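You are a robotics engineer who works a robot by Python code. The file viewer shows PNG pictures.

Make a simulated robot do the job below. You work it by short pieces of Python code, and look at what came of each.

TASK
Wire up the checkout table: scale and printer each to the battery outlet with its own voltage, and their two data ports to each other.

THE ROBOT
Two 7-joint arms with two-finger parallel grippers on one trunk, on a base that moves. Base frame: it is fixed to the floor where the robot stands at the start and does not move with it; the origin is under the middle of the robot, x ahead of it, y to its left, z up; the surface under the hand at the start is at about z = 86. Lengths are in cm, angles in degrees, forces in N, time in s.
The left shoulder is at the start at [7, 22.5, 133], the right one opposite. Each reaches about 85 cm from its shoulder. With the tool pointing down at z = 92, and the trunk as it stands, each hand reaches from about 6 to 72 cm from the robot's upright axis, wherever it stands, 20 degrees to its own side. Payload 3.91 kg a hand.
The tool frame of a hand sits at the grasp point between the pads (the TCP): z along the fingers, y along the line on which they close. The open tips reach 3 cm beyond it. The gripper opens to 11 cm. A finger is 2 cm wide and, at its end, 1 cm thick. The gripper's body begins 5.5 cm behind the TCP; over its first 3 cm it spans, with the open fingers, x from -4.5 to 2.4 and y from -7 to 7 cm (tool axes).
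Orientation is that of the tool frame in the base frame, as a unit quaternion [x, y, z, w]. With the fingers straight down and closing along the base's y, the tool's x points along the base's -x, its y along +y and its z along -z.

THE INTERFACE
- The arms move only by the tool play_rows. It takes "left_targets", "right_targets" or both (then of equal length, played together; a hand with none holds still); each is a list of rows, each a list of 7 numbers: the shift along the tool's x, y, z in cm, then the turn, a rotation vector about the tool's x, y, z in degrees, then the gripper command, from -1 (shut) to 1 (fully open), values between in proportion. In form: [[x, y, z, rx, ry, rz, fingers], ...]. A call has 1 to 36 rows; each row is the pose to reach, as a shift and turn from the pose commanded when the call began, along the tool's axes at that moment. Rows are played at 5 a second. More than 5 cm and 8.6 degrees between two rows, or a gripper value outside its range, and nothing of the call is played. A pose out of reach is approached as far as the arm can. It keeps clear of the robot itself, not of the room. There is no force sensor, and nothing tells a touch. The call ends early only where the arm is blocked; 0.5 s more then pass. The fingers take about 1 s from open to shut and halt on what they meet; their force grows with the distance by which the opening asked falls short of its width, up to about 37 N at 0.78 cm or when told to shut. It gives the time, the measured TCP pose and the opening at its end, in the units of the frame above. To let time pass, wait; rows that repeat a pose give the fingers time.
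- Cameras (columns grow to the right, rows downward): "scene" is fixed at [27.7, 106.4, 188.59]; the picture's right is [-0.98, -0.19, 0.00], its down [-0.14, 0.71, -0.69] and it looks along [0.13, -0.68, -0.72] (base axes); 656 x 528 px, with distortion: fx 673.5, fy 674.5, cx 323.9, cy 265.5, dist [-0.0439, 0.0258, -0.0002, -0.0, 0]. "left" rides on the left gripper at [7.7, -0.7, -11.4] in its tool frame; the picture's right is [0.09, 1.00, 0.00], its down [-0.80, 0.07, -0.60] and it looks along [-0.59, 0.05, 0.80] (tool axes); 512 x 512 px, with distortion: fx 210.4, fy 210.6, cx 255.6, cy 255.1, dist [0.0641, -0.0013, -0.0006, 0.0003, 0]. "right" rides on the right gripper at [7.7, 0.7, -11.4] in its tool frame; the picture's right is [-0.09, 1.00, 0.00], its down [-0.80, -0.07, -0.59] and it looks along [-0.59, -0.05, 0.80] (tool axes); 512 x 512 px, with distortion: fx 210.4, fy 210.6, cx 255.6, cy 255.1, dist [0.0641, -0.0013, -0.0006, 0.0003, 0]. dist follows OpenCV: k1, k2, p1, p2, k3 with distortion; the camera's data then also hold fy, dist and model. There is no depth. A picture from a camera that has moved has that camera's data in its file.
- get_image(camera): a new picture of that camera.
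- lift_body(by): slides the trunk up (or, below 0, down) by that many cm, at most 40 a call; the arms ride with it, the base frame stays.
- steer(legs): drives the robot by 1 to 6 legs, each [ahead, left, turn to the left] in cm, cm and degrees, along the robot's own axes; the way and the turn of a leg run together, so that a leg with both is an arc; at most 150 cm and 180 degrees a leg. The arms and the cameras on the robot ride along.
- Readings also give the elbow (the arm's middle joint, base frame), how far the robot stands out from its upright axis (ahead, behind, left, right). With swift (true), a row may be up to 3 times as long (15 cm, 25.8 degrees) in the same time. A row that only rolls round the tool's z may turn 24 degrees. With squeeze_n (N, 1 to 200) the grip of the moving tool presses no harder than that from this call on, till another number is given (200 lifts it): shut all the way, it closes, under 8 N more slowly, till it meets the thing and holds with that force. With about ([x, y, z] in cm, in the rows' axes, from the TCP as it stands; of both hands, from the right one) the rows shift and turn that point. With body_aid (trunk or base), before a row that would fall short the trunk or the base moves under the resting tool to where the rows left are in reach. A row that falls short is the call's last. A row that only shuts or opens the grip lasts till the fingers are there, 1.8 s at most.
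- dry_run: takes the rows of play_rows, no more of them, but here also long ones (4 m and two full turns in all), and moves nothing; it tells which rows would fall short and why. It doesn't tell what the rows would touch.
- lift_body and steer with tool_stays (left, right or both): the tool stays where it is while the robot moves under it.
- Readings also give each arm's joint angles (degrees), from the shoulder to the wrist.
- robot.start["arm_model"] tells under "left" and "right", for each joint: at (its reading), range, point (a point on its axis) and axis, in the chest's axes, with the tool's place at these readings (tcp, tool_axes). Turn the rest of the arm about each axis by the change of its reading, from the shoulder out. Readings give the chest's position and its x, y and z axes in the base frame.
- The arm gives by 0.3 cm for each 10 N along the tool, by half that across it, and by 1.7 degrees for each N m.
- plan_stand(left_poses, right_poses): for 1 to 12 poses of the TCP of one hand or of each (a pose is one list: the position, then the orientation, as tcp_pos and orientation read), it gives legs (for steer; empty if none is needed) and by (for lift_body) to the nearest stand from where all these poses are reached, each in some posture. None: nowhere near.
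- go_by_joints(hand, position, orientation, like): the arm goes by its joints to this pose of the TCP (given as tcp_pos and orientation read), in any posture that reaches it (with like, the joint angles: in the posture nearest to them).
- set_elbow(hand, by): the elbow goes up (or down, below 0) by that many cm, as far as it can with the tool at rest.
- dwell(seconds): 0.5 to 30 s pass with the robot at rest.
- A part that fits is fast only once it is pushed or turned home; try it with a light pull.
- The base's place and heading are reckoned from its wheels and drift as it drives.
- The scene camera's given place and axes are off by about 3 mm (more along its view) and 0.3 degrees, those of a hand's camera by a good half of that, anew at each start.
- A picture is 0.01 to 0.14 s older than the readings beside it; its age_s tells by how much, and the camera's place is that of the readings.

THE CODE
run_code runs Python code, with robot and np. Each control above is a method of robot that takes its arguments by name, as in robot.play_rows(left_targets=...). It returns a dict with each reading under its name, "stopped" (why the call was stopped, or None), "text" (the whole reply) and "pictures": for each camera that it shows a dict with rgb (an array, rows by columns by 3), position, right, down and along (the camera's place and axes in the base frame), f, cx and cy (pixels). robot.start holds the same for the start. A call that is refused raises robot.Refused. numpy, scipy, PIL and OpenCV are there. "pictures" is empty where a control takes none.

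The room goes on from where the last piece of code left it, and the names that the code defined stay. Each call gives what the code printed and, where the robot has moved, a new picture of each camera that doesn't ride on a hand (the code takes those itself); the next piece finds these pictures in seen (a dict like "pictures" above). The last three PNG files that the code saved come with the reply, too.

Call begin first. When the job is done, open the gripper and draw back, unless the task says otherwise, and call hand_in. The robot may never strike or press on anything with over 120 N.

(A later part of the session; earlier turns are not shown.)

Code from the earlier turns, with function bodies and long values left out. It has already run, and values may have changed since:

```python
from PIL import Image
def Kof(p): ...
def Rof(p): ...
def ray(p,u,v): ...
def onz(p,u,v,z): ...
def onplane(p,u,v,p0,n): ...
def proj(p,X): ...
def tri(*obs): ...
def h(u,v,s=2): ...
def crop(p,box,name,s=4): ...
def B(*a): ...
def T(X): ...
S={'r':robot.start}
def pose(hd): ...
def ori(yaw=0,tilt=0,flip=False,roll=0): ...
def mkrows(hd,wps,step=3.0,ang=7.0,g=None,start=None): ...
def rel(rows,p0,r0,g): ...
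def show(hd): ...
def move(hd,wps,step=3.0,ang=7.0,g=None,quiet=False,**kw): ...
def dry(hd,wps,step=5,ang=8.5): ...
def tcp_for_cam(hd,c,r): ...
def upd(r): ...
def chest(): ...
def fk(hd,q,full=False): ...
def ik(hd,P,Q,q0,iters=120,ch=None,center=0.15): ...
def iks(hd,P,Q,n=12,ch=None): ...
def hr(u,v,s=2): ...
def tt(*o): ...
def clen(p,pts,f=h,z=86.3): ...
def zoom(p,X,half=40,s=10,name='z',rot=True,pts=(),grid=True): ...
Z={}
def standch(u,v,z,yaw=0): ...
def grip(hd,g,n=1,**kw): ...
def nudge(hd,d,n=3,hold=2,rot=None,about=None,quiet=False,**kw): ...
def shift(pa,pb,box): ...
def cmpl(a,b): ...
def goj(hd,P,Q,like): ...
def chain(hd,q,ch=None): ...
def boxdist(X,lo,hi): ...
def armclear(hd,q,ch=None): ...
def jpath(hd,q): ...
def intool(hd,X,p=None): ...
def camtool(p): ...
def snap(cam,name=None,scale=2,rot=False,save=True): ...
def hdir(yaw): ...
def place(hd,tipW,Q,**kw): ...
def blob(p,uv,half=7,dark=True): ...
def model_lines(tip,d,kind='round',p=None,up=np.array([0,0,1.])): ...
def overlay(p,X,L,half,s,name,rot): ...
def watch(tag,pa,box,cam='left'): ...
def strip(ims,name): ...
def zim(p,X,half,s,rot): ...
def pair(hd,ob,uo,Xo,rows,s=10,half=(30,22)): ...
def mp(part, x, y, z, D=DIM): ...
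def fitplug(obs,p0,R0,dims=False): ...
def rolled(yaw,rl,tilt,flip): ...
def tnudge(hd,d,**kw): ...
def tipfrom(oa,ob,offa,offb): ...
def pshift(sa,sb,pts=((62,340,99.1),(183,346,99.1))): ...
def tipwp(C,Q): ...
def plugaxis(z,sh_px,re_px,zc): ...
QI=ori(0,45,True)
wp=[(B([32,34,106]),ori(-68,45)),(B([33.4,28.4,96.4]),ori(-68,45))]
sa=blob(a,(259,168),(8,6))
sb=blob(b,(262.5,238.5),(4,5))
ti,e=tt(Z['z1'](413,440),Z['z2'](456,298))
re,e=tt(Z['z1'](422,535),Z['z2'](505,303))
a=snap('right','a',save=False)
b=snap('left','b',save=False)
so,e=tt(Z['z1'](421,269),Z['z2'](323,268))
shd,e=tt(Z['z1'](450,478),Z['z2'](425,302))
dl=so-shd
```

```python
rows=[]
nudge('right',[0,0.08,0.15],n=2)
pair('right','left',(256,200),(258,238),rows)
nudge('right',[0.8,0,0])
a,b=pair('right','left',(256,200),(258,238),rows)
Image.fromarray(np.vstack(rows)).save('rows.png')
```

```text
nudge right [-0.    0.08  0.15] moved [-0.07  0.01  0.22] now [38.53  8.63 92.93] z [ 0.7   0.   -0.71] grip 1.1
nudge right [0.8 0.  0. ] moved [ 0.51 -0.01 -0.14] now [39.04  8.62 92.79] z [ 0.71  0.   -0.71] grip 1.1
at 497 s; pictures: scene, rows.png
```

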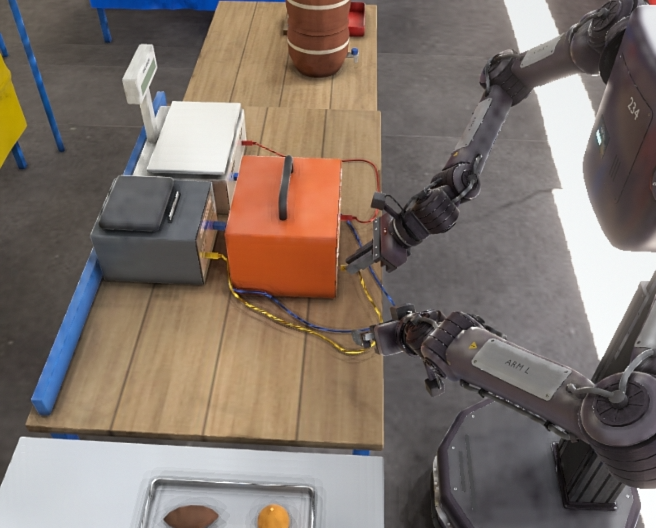

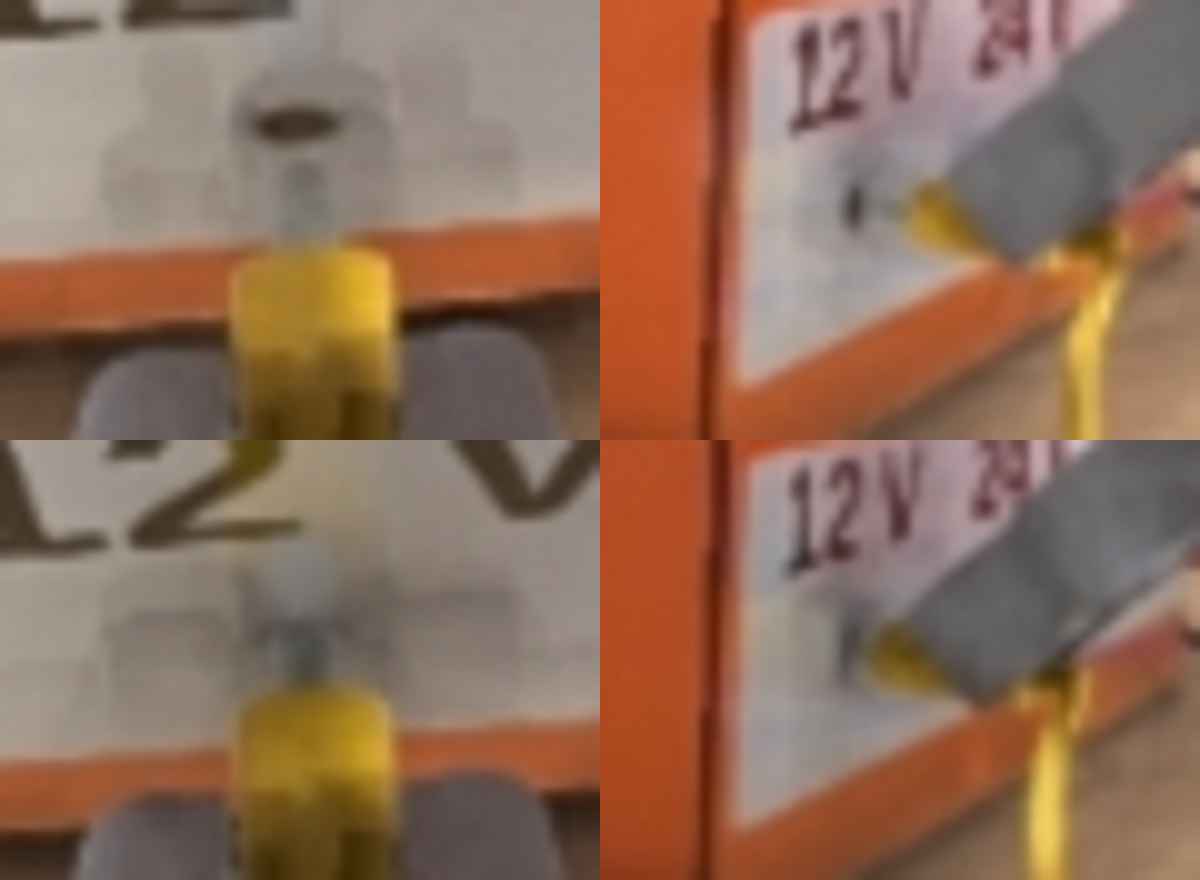

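```python
rows=[]
nudge('right',[0.6,0,0])
pair('right','left',(256,200),(258,238),rows)
nudge('right',[0.5,0,0])
a,b=pair('right','left',(256,200),(258,238),rows)
Image.fromarray(np.vstack(rows)).save('rows.png')
```

```text
nudge right [0.6 0.  0. ] moved [0.4  0.21 0.1 ] now [39.45  8.83 92.89] z [ 0.7   0.   -0.71] grip 1.1
nudge right [ 0.5 -0.   0. ] moved [ 0.28 -0.11  0.13] now [39.72  8.72 93.02] z [ 0.7   0.   -0.71] grip 1.1
at 499 s; pictures: scene, rows.png
```

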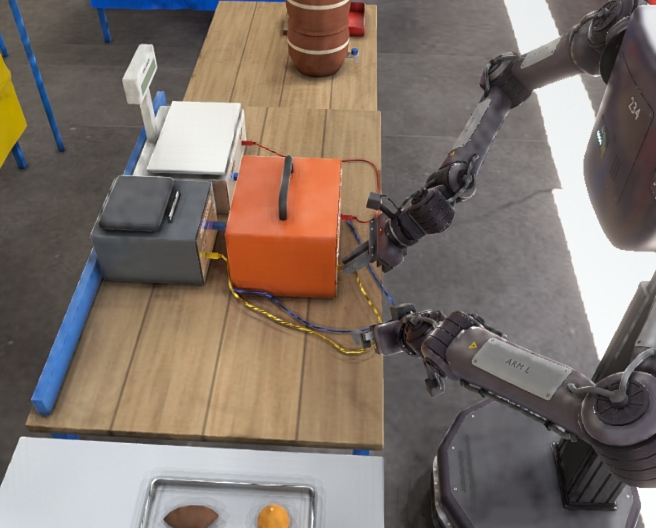

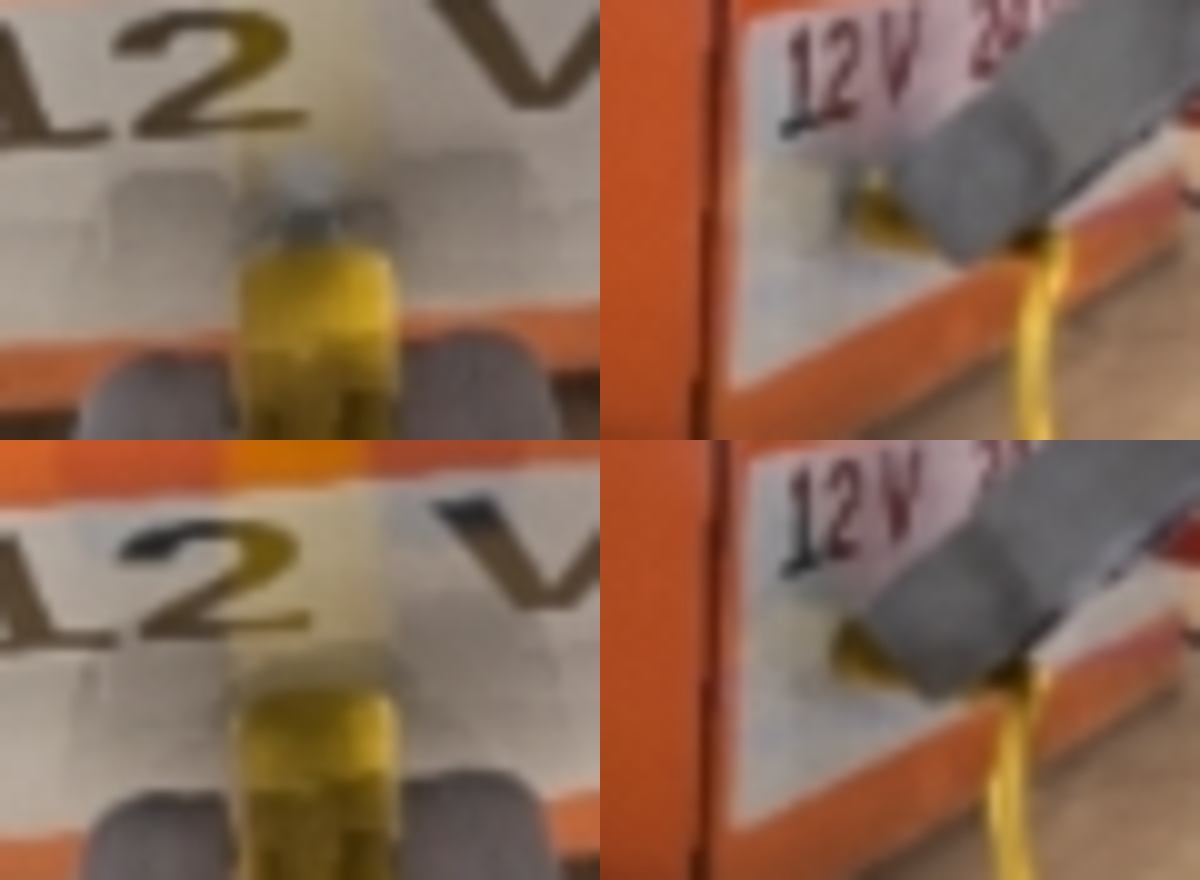

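```python
rows=[]
nudge('right',[0.4,0,0])
a1,b1=pair('right','left',(256,200),(258,238),rows)
print(shift(a,a1,(215,165,295,190)))
nudge('right',[-0.9,0,0])
a2,b2=pair('right','left',(256,200),(258,238),rows)
print(shift(a,a2,(215,165,295,190)))
grip('right',-1,2,squeeze_n=3)
nudge('right',[-0.7,0,0])
a3,b3=pair('right','left',(256,200),(258,238),rows)
print(shift(a,a3,(215,165,295,190)))
Image.fromarray(np.vstack(rows)).save('rows.png')
```

```text
nudge right [0.4 0.  0. ] moved [0.02 0.01 0.  ] now [39.75  8.73 93.02] z [ 0.7   0.   -0.72] grip 1.1
(array([0.19, 0.19]), 0.987)
nudge right [-0.9  0.   0. ] moved [-0.02 -0.01 -0.04] now [39.72  8.72 92.98] z [ 0.7   0.01 -0.71] grip 1.1
(array([-0.05, -0.39]), 0.985)
grip right 1.17 None
nudge right [-0.7  0.   0. ] moved [-0.31 -0.02 -0.03] now [39.42  8.69 92.97] z [ 0.71  0.01 -0.7 ] grip 1.22
(array([1.73, 1.78]), 0.266)
at 503 s; pictures: scene, rows.png
```

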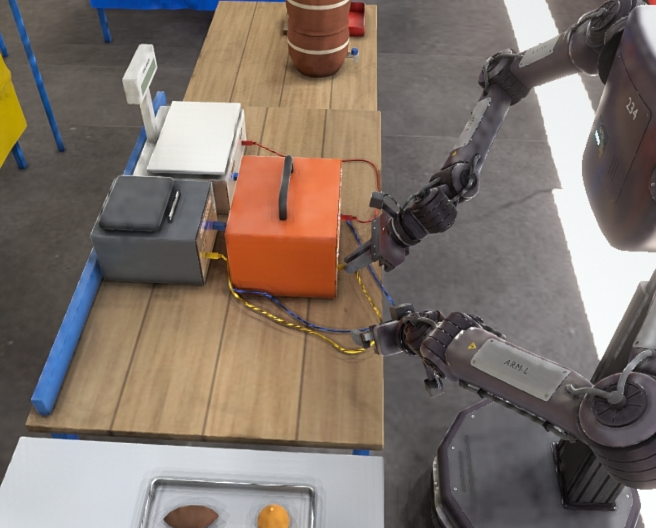

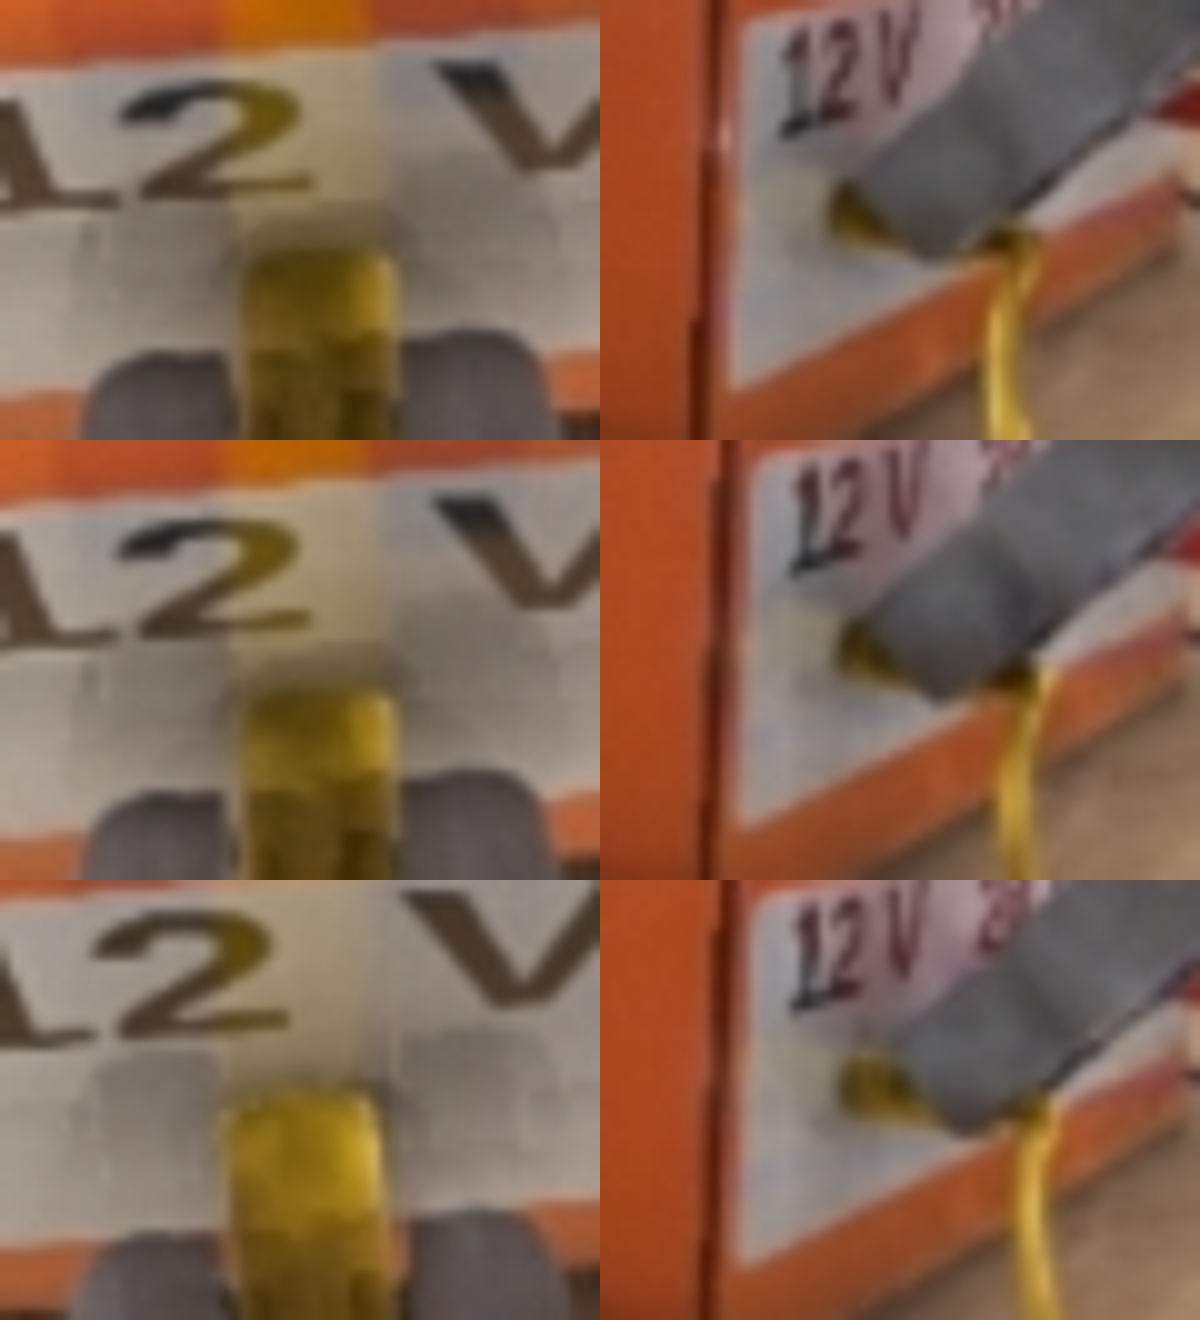

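```python
grip('right',-0.4,2,squeeze_n=200)
nudge('right',[-1.5,0,5])
nudge('right',[-2,-2,6])
pr=snap('right','r',rot=False)
pl=snap('left','l',rot=True)
zoom(pl,(255,235),(50,40),8,'z1')
```

```text
grip right 3.3 None
nudge right [-1.5  0.   5. ] moved [-1.42 -0.04  5.01] now [37.79  8.59 97.98] z [ 0.71  0.   -0.71] grip 3.3
nudge right [-2. -2.  6.] moved [-1.95 -1.9   6.07] now [ 35.84   6.69 104.05] z [ 0.71  0.   -0.71] grip 3.3
at 506 s; pictures: scene, r.png, l.png, z1.png
```

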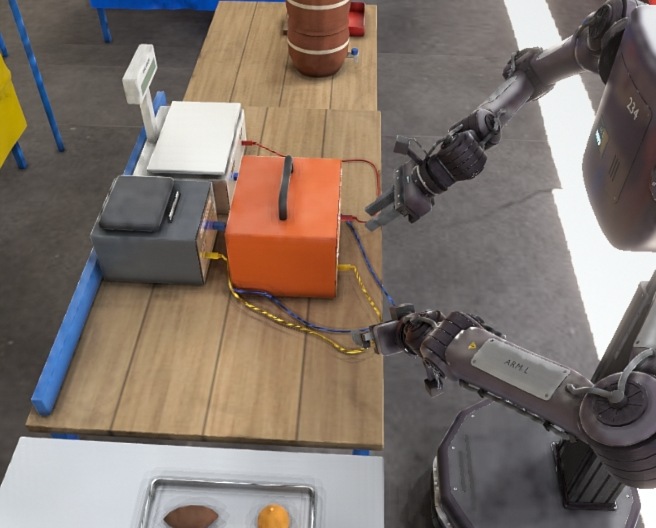

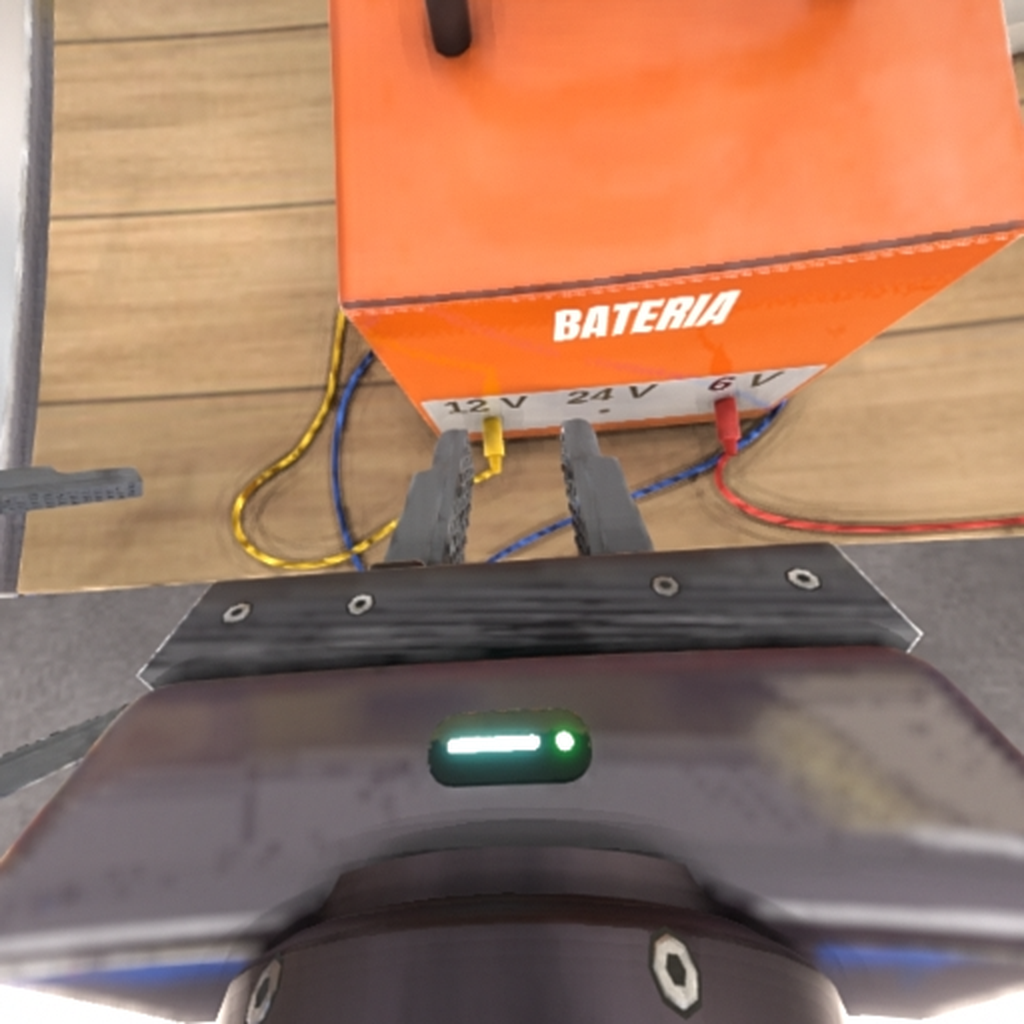

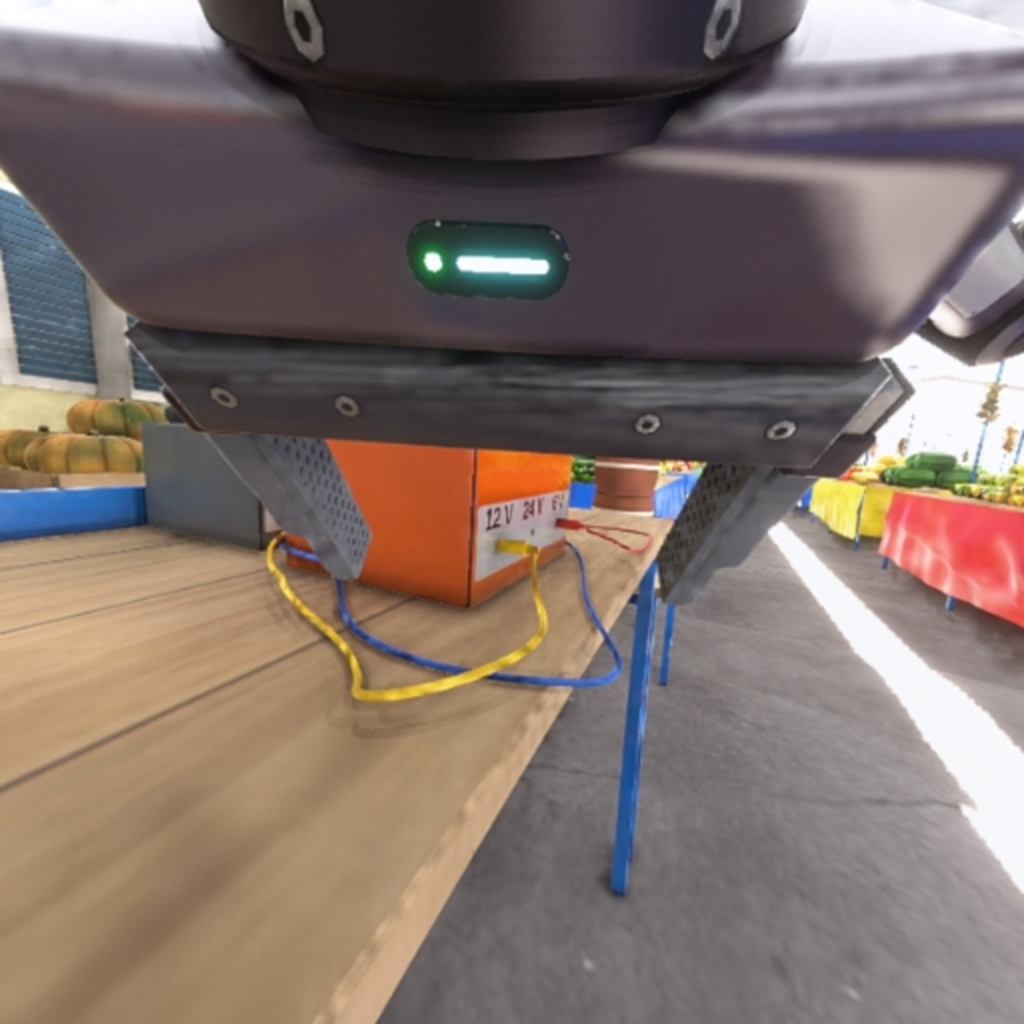

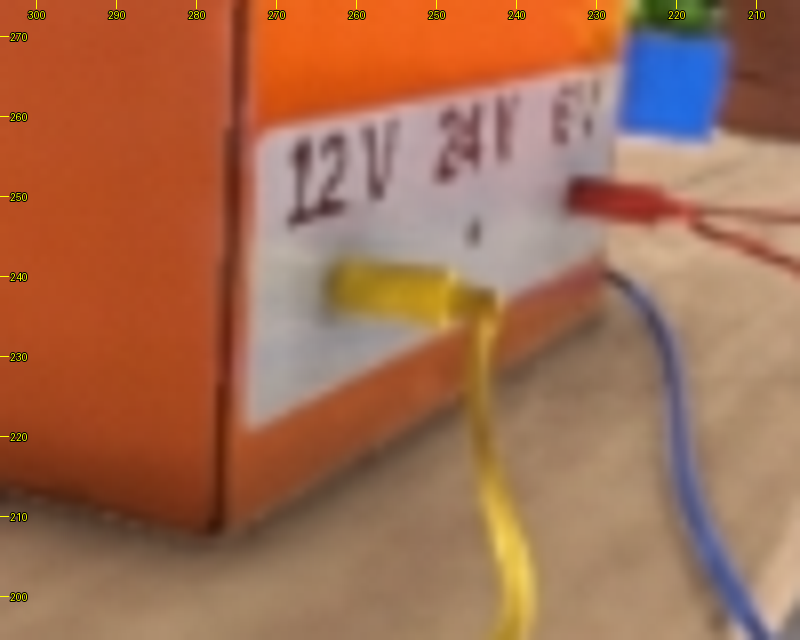

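```python
move('left',[(B([32,36,106]),ori(-68,45)),(B([30,46,116]),ori(-68,45))])
Qt=ori(0,25,True)
wp=[(B([32,17,99]),Qt)]
dry('right',wp)
move('right',wp,g=-0.3)
pr=snap('right','r',rot=False)
s=snap('scene','s',save=False)
zoom(s,(340,310),(70,55),7,'z1',rot=False)
```

```text
left T [ 29.79  46.   115.77] z [ 0.27 -0.66 -0.71] x [-0.27  0.65 -0.71] grip 11.02 J [85.8, 99.0, -87.4, 124.4, -51.8, 28.2, 56.8] elbow [ -5.89  70.7  136.27]
  err [-0.21  0.   -0.23] 0.21
every row is in reach
right T [31.87 16.93 98.97] z [ 0.42 -0.   -0.91] x [0.91 0.   0.42] grip 3.82 J [9.7, 16.2, -46.5, 113.9, -12.7, -91.9, -118.7] elbow [  2.89 -11.12 107.56]
  err [-0.13 -0.07 -0.03] 0.29
at 511 s; pictures: scene, r.png, z1.png
```

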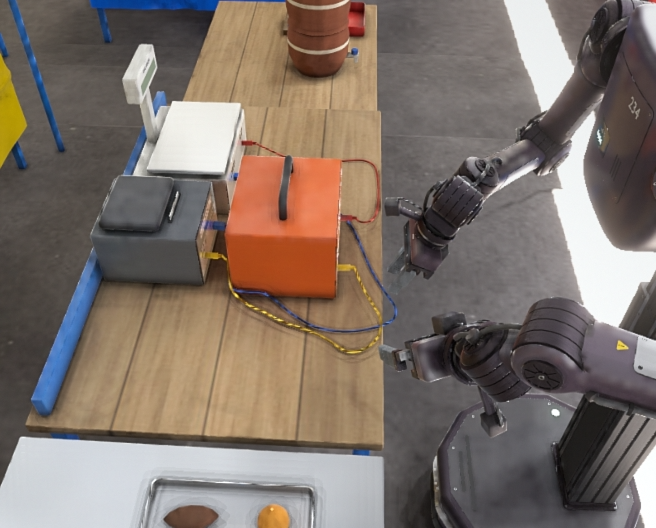

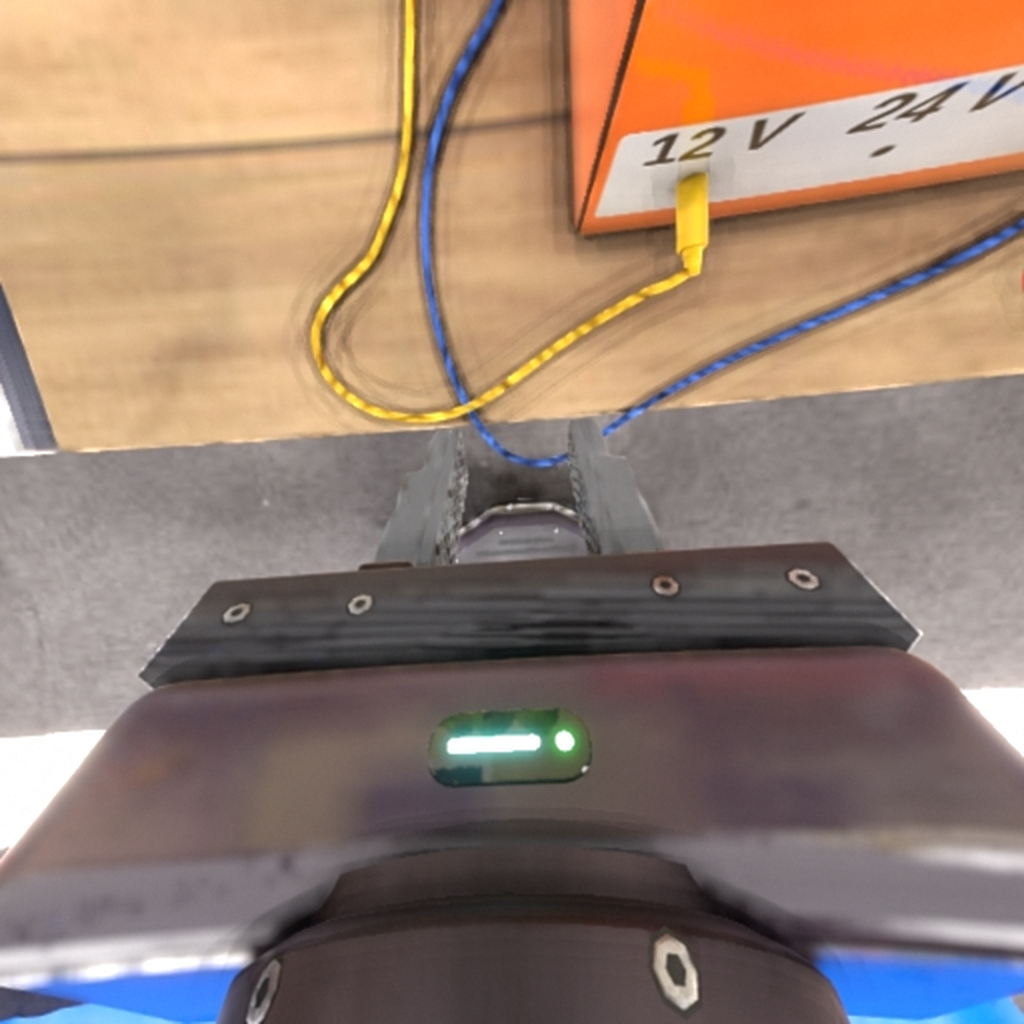

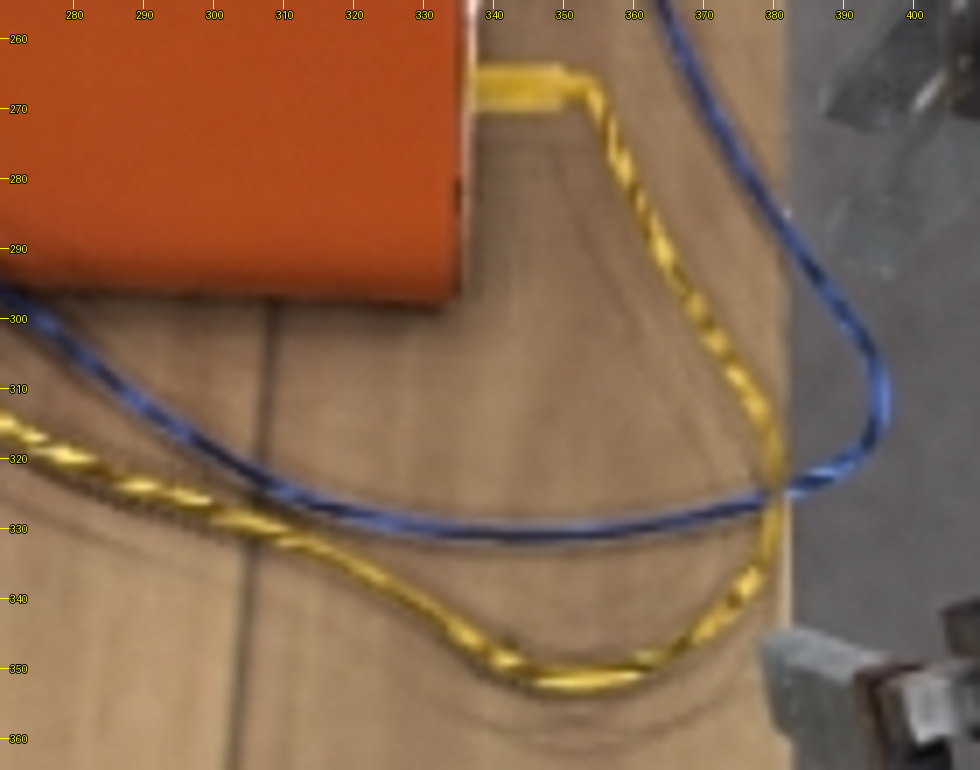

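```python
for z in (85.8,86.3):
    print('z',z)
    for uv in [(440,340),(458,390),(475,420),(495,447),(515,458),(540,463),(565,458),(610,430),(690,380)]:
        print('  r',uv,T(onz(pr,uv[0]/2-.25,uv[1]/2-.25,z)))
    for uv in [(600,533),(700,513),(800,490),(850,468),(875,435),(880,395),(850,320),(790,230)]:
        print('  s',uv,T(onz(*Z['z1'](*uv),z)))
print('edge',T(onz(pr,380/2,432/2,86.05)),T(onz(pr,700/2,404/2,86.05)))
print('yellow cross',tt((pr,470/2,408/2),Z['z1'](775,480)))
```

```text
z 85.8
  r (440, 340) [39.19 21.04 85.8 ]
  r (458, 390) [36.3  20.29 85.8 ]
  r (475, 420) [34.45 19.44 85.8 ]
  r (495, 447) [32.71 18.35 85.8 ]
  r (515, 458) [31.93 17.15 85.8 ]
  r (540, 463) [31.49 15.6  85.8 ]
  r (565, 458) [31.68 14.02 85.8 ]
  r (610, 430) [33.16 11.19 85.8 ]
  r (690, 380) [35.64  6.47 85.8 ]
  s (600, 533) [40.   20.76 85.8 ]
  s (700, 513) [37.24 19.91 85.8 ]
  s (800, 490) [34.47 18.94 85.8 ]
  s (850, 468) [33.07 18.08 85.8 ]
  s (875, 435) [32.35 16.85 85.8 ]
  s (880, 395) [32.18 15.38 85.8 ]
  s (850, 320) [32.99 12.62 85.8 ]
  s (790, 230) [34.7   9.24 85.8 ]
z 86.3
  r (440, 340) [39.1  20.96 86.3 ]
  r (458, 390) [36.26 20.22 86.3 ]
  r (475, 420) [34.44 19.38 86.3 ]
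  r (495, 447) [32.74 18.31 86.3 ]
  r (515, 458) [31.97 17.13 86.3 ]
  r (540, 463) [31.54 15.61 86.3 ]
  r (565, 458) [31.72 14.06 86.3 ]
  r (610, 430) [33.18 11.28 86.3 ]
  r (690, 380) [35.61  6.66 86.3 ]
  s (600, 533) [40.   21.15 86.3 ]
  s (700, 513) [37.27 20.31 86.3 ]
  s (800, 490) [34.5  19.35 86.3 ]
  s (850, 468) [33.11 18.49 86.3 ]
  s (875, 435) [32.39 17.27 86.3 ]
  s (880, 395) [32.23 15.8  86.3 ]
  s (850, 320) [33.04 13.06 86.3 ]
  s (790, 230) [34.74  9.69 86.3 ]
edge [34.15 25.33 86.05] [34.18  5.94 86.05]
yellow cross (array([35.17, 19.5 , 86.88]), array([0.06, 0.06]))
at 511 s; pictures: none, as the robot has not moved
```

```python
Qp=ori(40,30,True)
P=B([32.5,18.0,86.25]); Gp=P-0.98*hdir(40)+np.array([0,0,2.5])
wp=[(Gp+np.array([0,0,6]),Qp),(Gp+np.array([0,0,2.5]),Qp)]
dry('right',wp+[(Gp,Qp)])
move('right',wp,g=-0.66)
pr=snap('right','r',rot=False)
zoom(pr,(257,225),(50,45),10,'z1',rot=False,pts=[P])
```

```text
every row is in reach
right T [31.82 17.34 91.14] z [ 0.39  0.32 -0.86] x [0.66 0.56 0.5 ] grip 1.91 J [-0.6, 17.8, -33.8, 106.5, -30.8, -60.9, -149.3] elbow [ -2.09 -12.29 107.43]
  err [ 0.07 -0.03 -0.11] 0.48
at 513 s; pictures: scene, r.png, z1.png
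```

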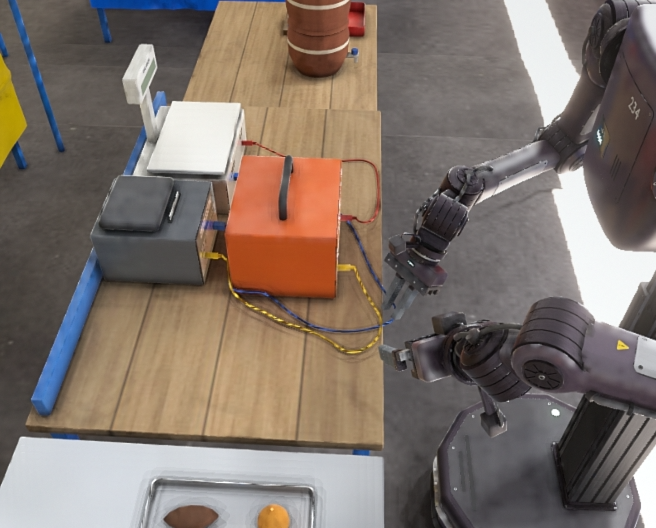

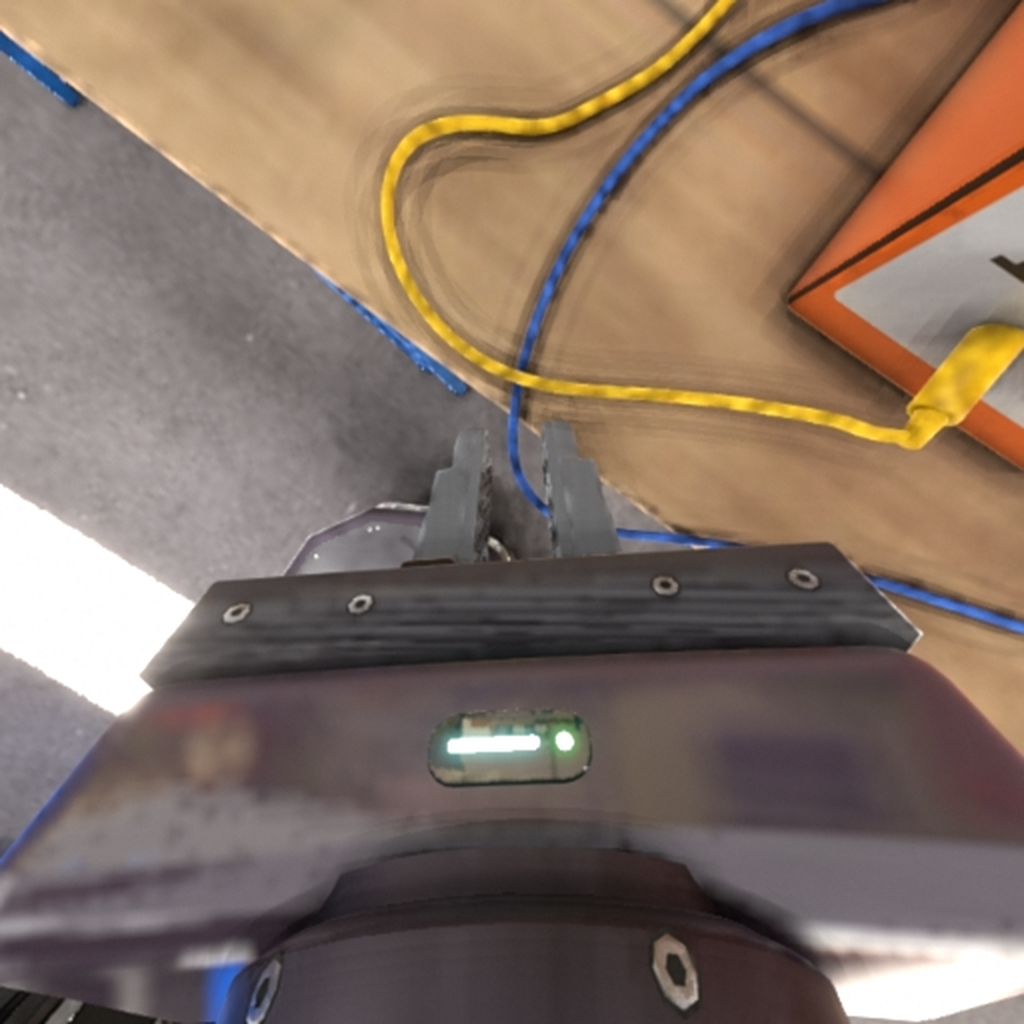

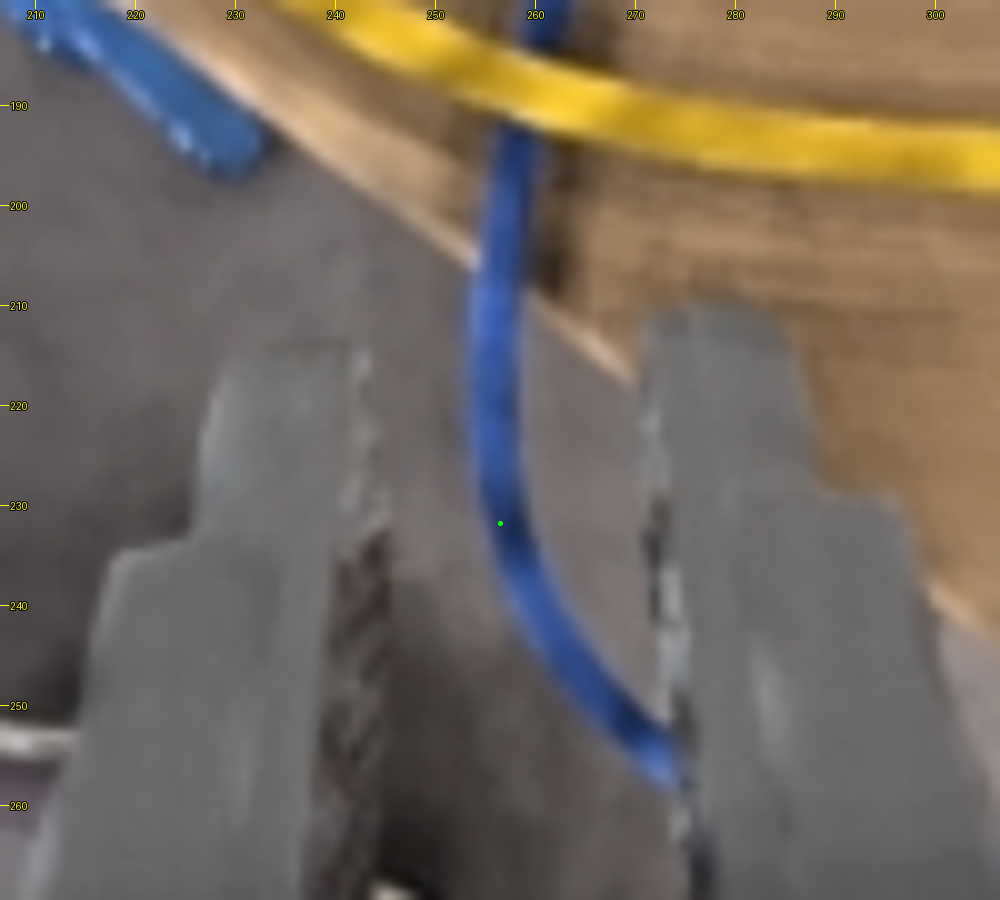

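```python
move('right',[(Gp,Qp),(Gp,Qp)],step=1)
grip('right',-0.96,4)
a=snap('right','a',save=False)
nudge('right',[0,0,0.9],n=2)
pr=snap('right','r',rot=False)
Image.fromarray(np.hstack([zim(a,(257,215),(35,45),9,False),zim(pr,(257,215),(35,45),9,False)])).save('rows.png')
```

```text
right T [31.87 17.39 88.82] z [ 0.38  0.33 -0.86] x [0.66 0.55 0.5 ] grip 1.91 J [0.2, 19.2, -36.3, 102.9, -27.4, -57.0, -150.1] elbow [ -1.82 -13.32 107.37]
  err [0.12 0.02 0.07] 0.32
grip right 0.39 None
nudge right [0.  0.  0.9] moved [-0.    0.05  0.93] now [31.85 17.51 89.81] z [ 0.38  0.33 -0.87] grip 0.39
at 517 s; pictures: scene, r.png, rows.png
```

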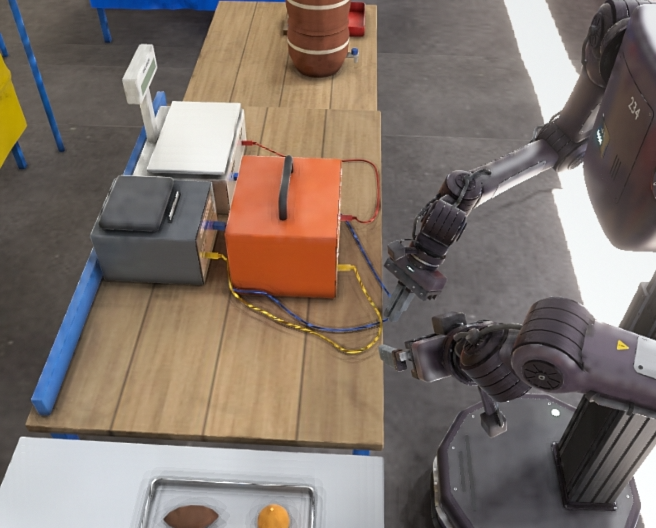

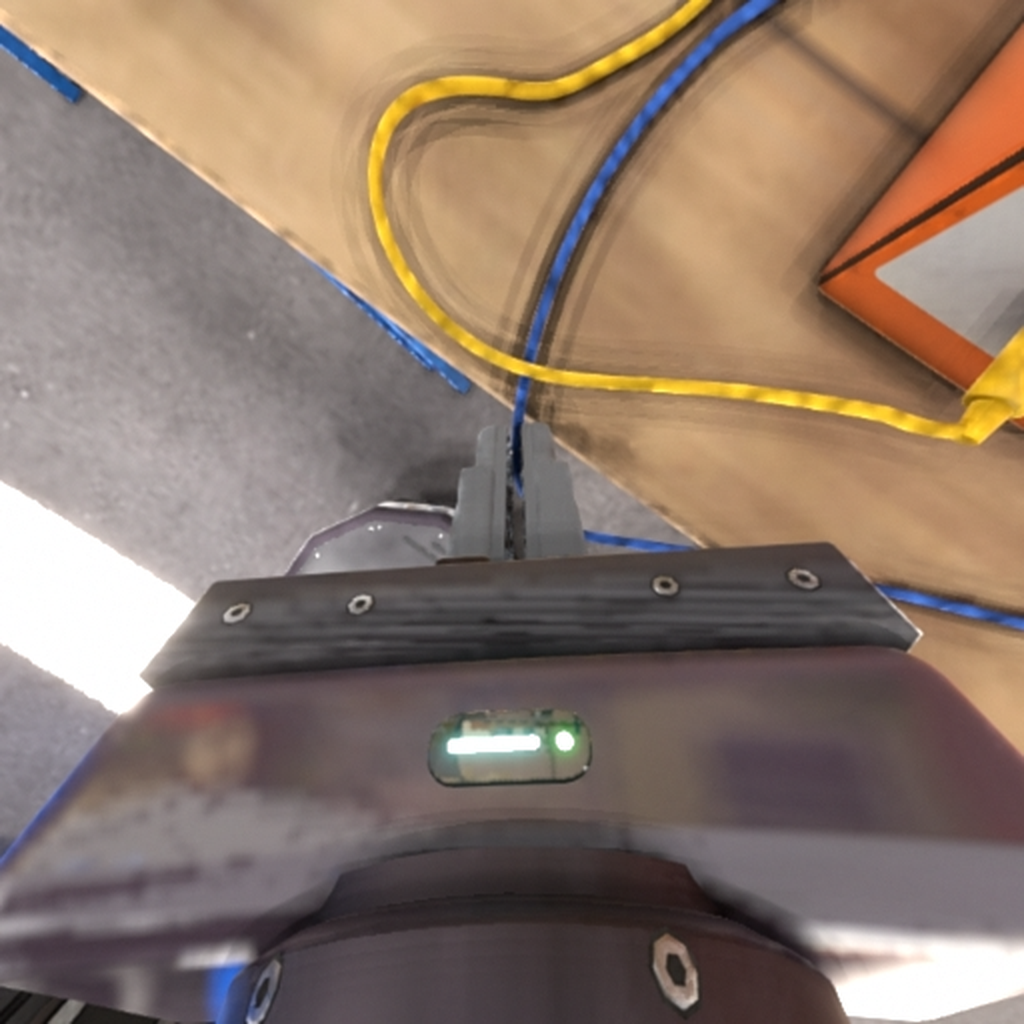

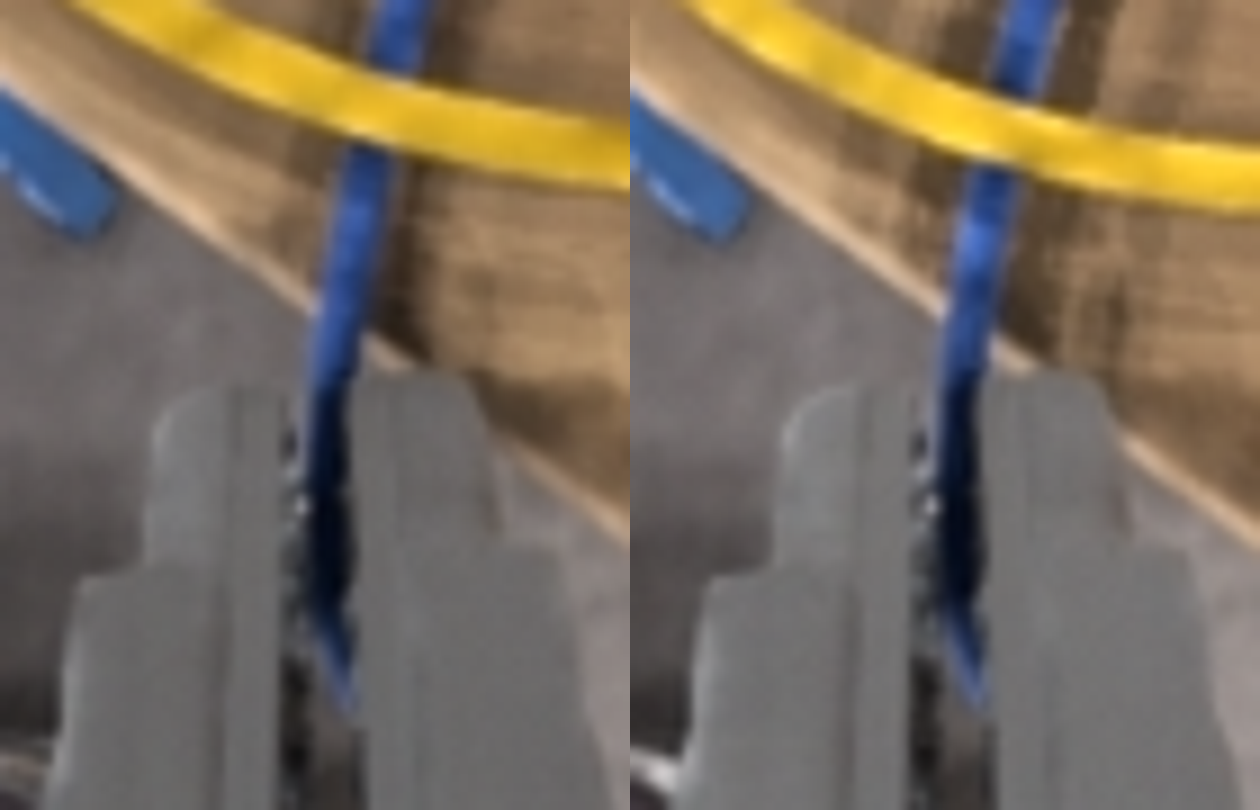

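```python
nudge('right',[6,3,0.2],n=8,rot=[0,0,8])
pr=snap('right','r',rot=False)
```

```text
nudge right [6.  3.  0.2] moved [5.9  2.89 0.2 ] now [37.75 20.4  90.01] z [ 0.34  0.37 -0.86] grip 0.36
at 519 s; pictures: scene, r.png
```

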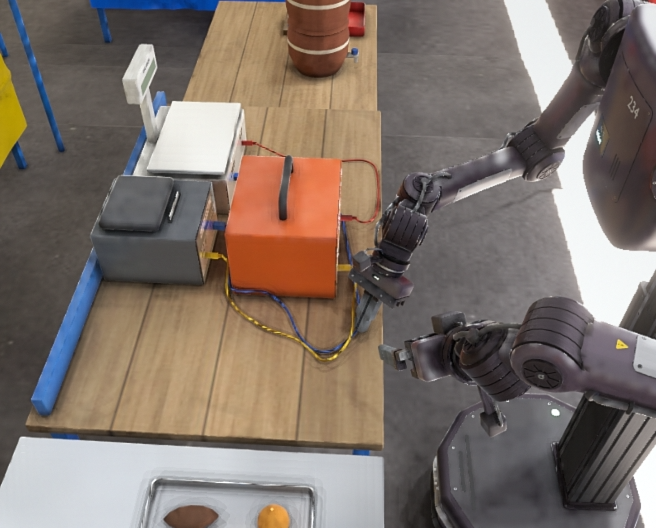

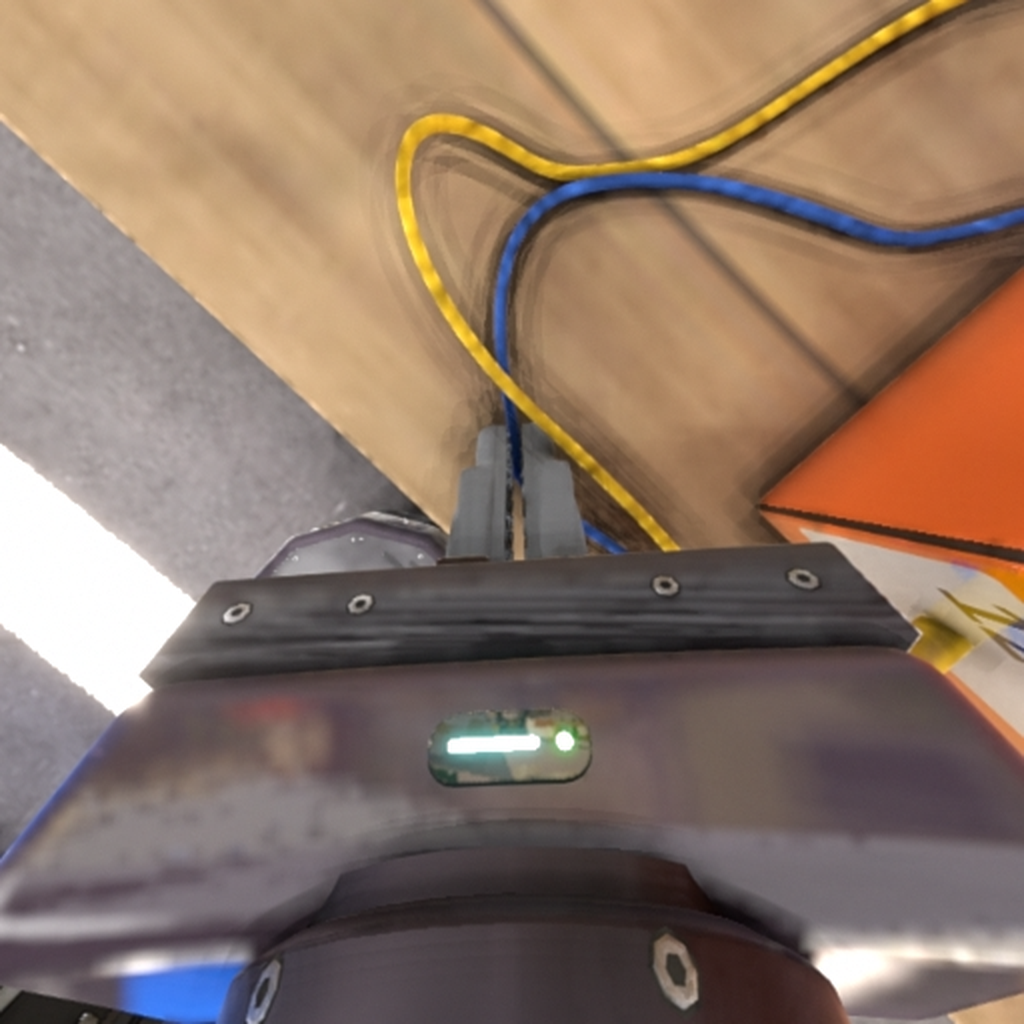

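```python
nudge('right',[0,0,-0.55],n=2)
grip('right',-0.78,3)
d=T(-hdir(48)*2.5); d[2]=2.5
nudge('right',d,n=5)
pr=snap('right','r',rot=False)
```

```text
nudge right [ 0.    0.   -0.55] moved [ 0.09  0.01 -0.63] now [37.84 20.4  89.38] z [ 0.33  0.37 -0.87] grip 0.36
grip right 1.16 None
nudge right [-1.67 -1.86  2.5 ] moved [-1.76 -1.81  2.49] now [36.04 18.78 91.91] z [ 0.33  0.37 -0.87] grip 1.16
at 522 s; pictures: scene, r.png
```

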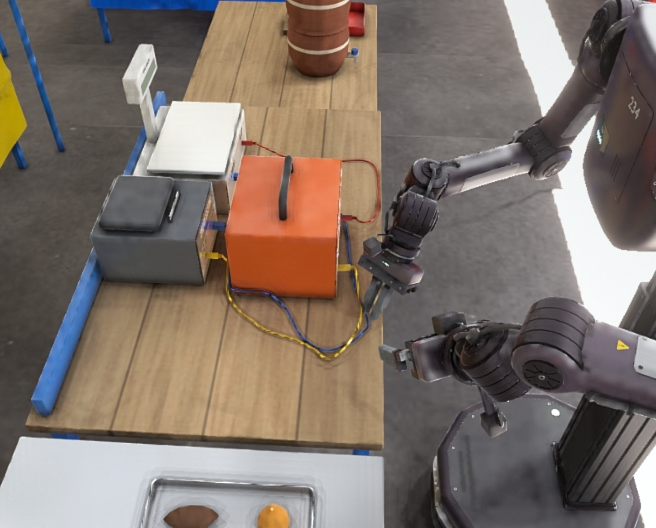

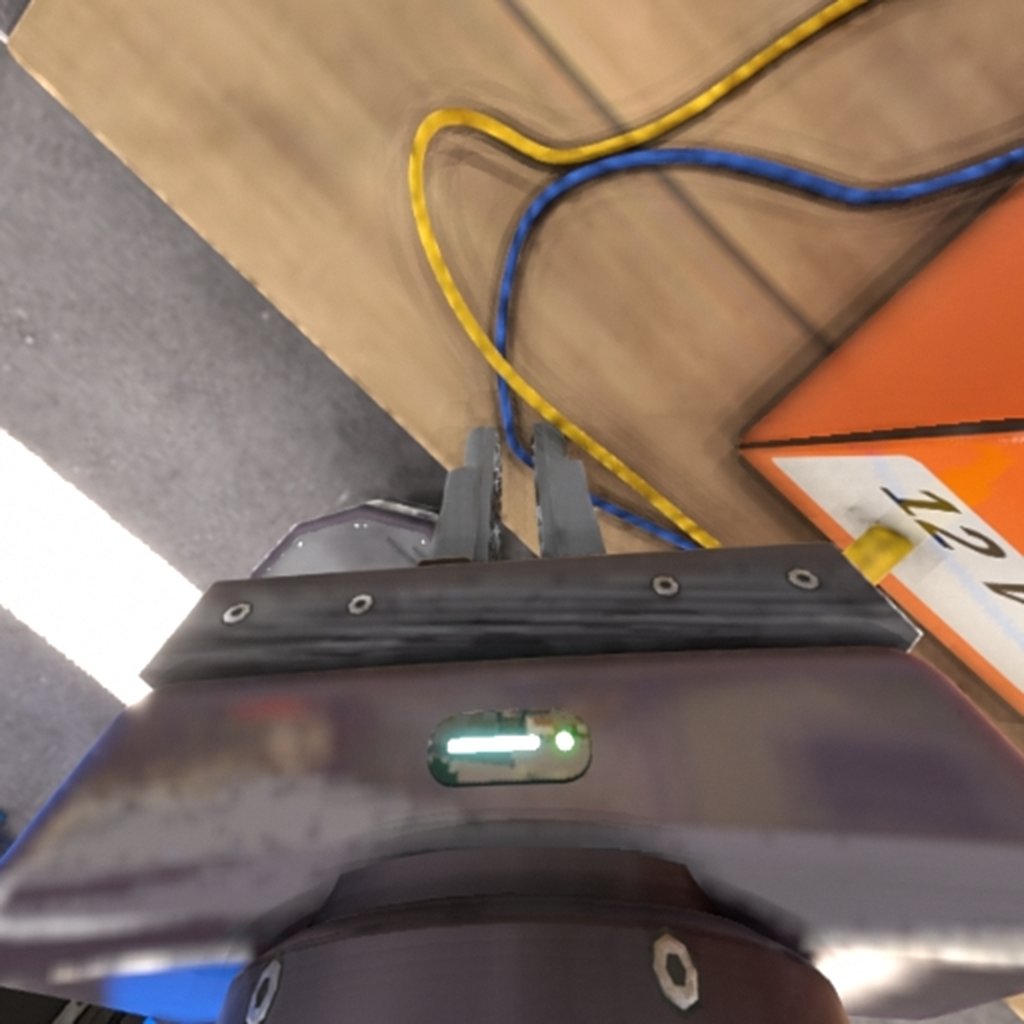

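```python
nudge('right',[-1.5,-0.5,6],n=3)
move('right',[(B([34,10,106]),ori(15,40,True)),(B([36,-8,114]),ori(0,45,True))],g=1)
Qo=ori(-90,35)
Po=tcp_for_cam('left',B([68.5,33,100]),Qo); print(T(Po))
for st in [(-10,18.5),(0,18.5),(6,18.5),(10,15)]:
    ch=standch(*st,136)
    q,e,m=ik('left',Po,Qo,S['r']['left_joint angles'],ch=ch)
    print(st,q.round(0),round(e,2),round(m),armclear('left',q,ch))
s=snap('scene','s',save=False)
zoom(s,(290,250),(125,125),4,'z1',rot=False)
```

```text
nudge right [-1.5 -0.5  6. ] moved [-1.3 -0.5  5.9] now [34.74 18.28 97.81] z [ 0.33  0.37 -0.87] grip 1.16
right T [ 35.89  -8.23 113.91] z [ 0.7   0.   -0.71] x [0.71 0.   0.7 ] grip 11.0 J [34.9, 80.4, -37.3, 137.2, -60.8, -40.0, -51.3] elbow [  1.48 -33.55 131.53]
  err [-0.11 -0.23 -0.09] 0.36
[69.2  20.15 95.08]
(-10, 18.5) [  78.   -2. -141.   17.    0.   55.   85.] 10.35 6 17.0
(0, 18.5) [  75.   -3. -144.   17.    0.   58.   84.] 2.17 3 15.7
(6, 18.5) [  75.    3. -108.   28.  -47.   39.   38.] 0.0 26 15.9
(10, 15) [ 70.  20. -91.  51. -55.  21.  31.] 0.0 29 15.9
at 527 s; pictures: scene, z1.png
```

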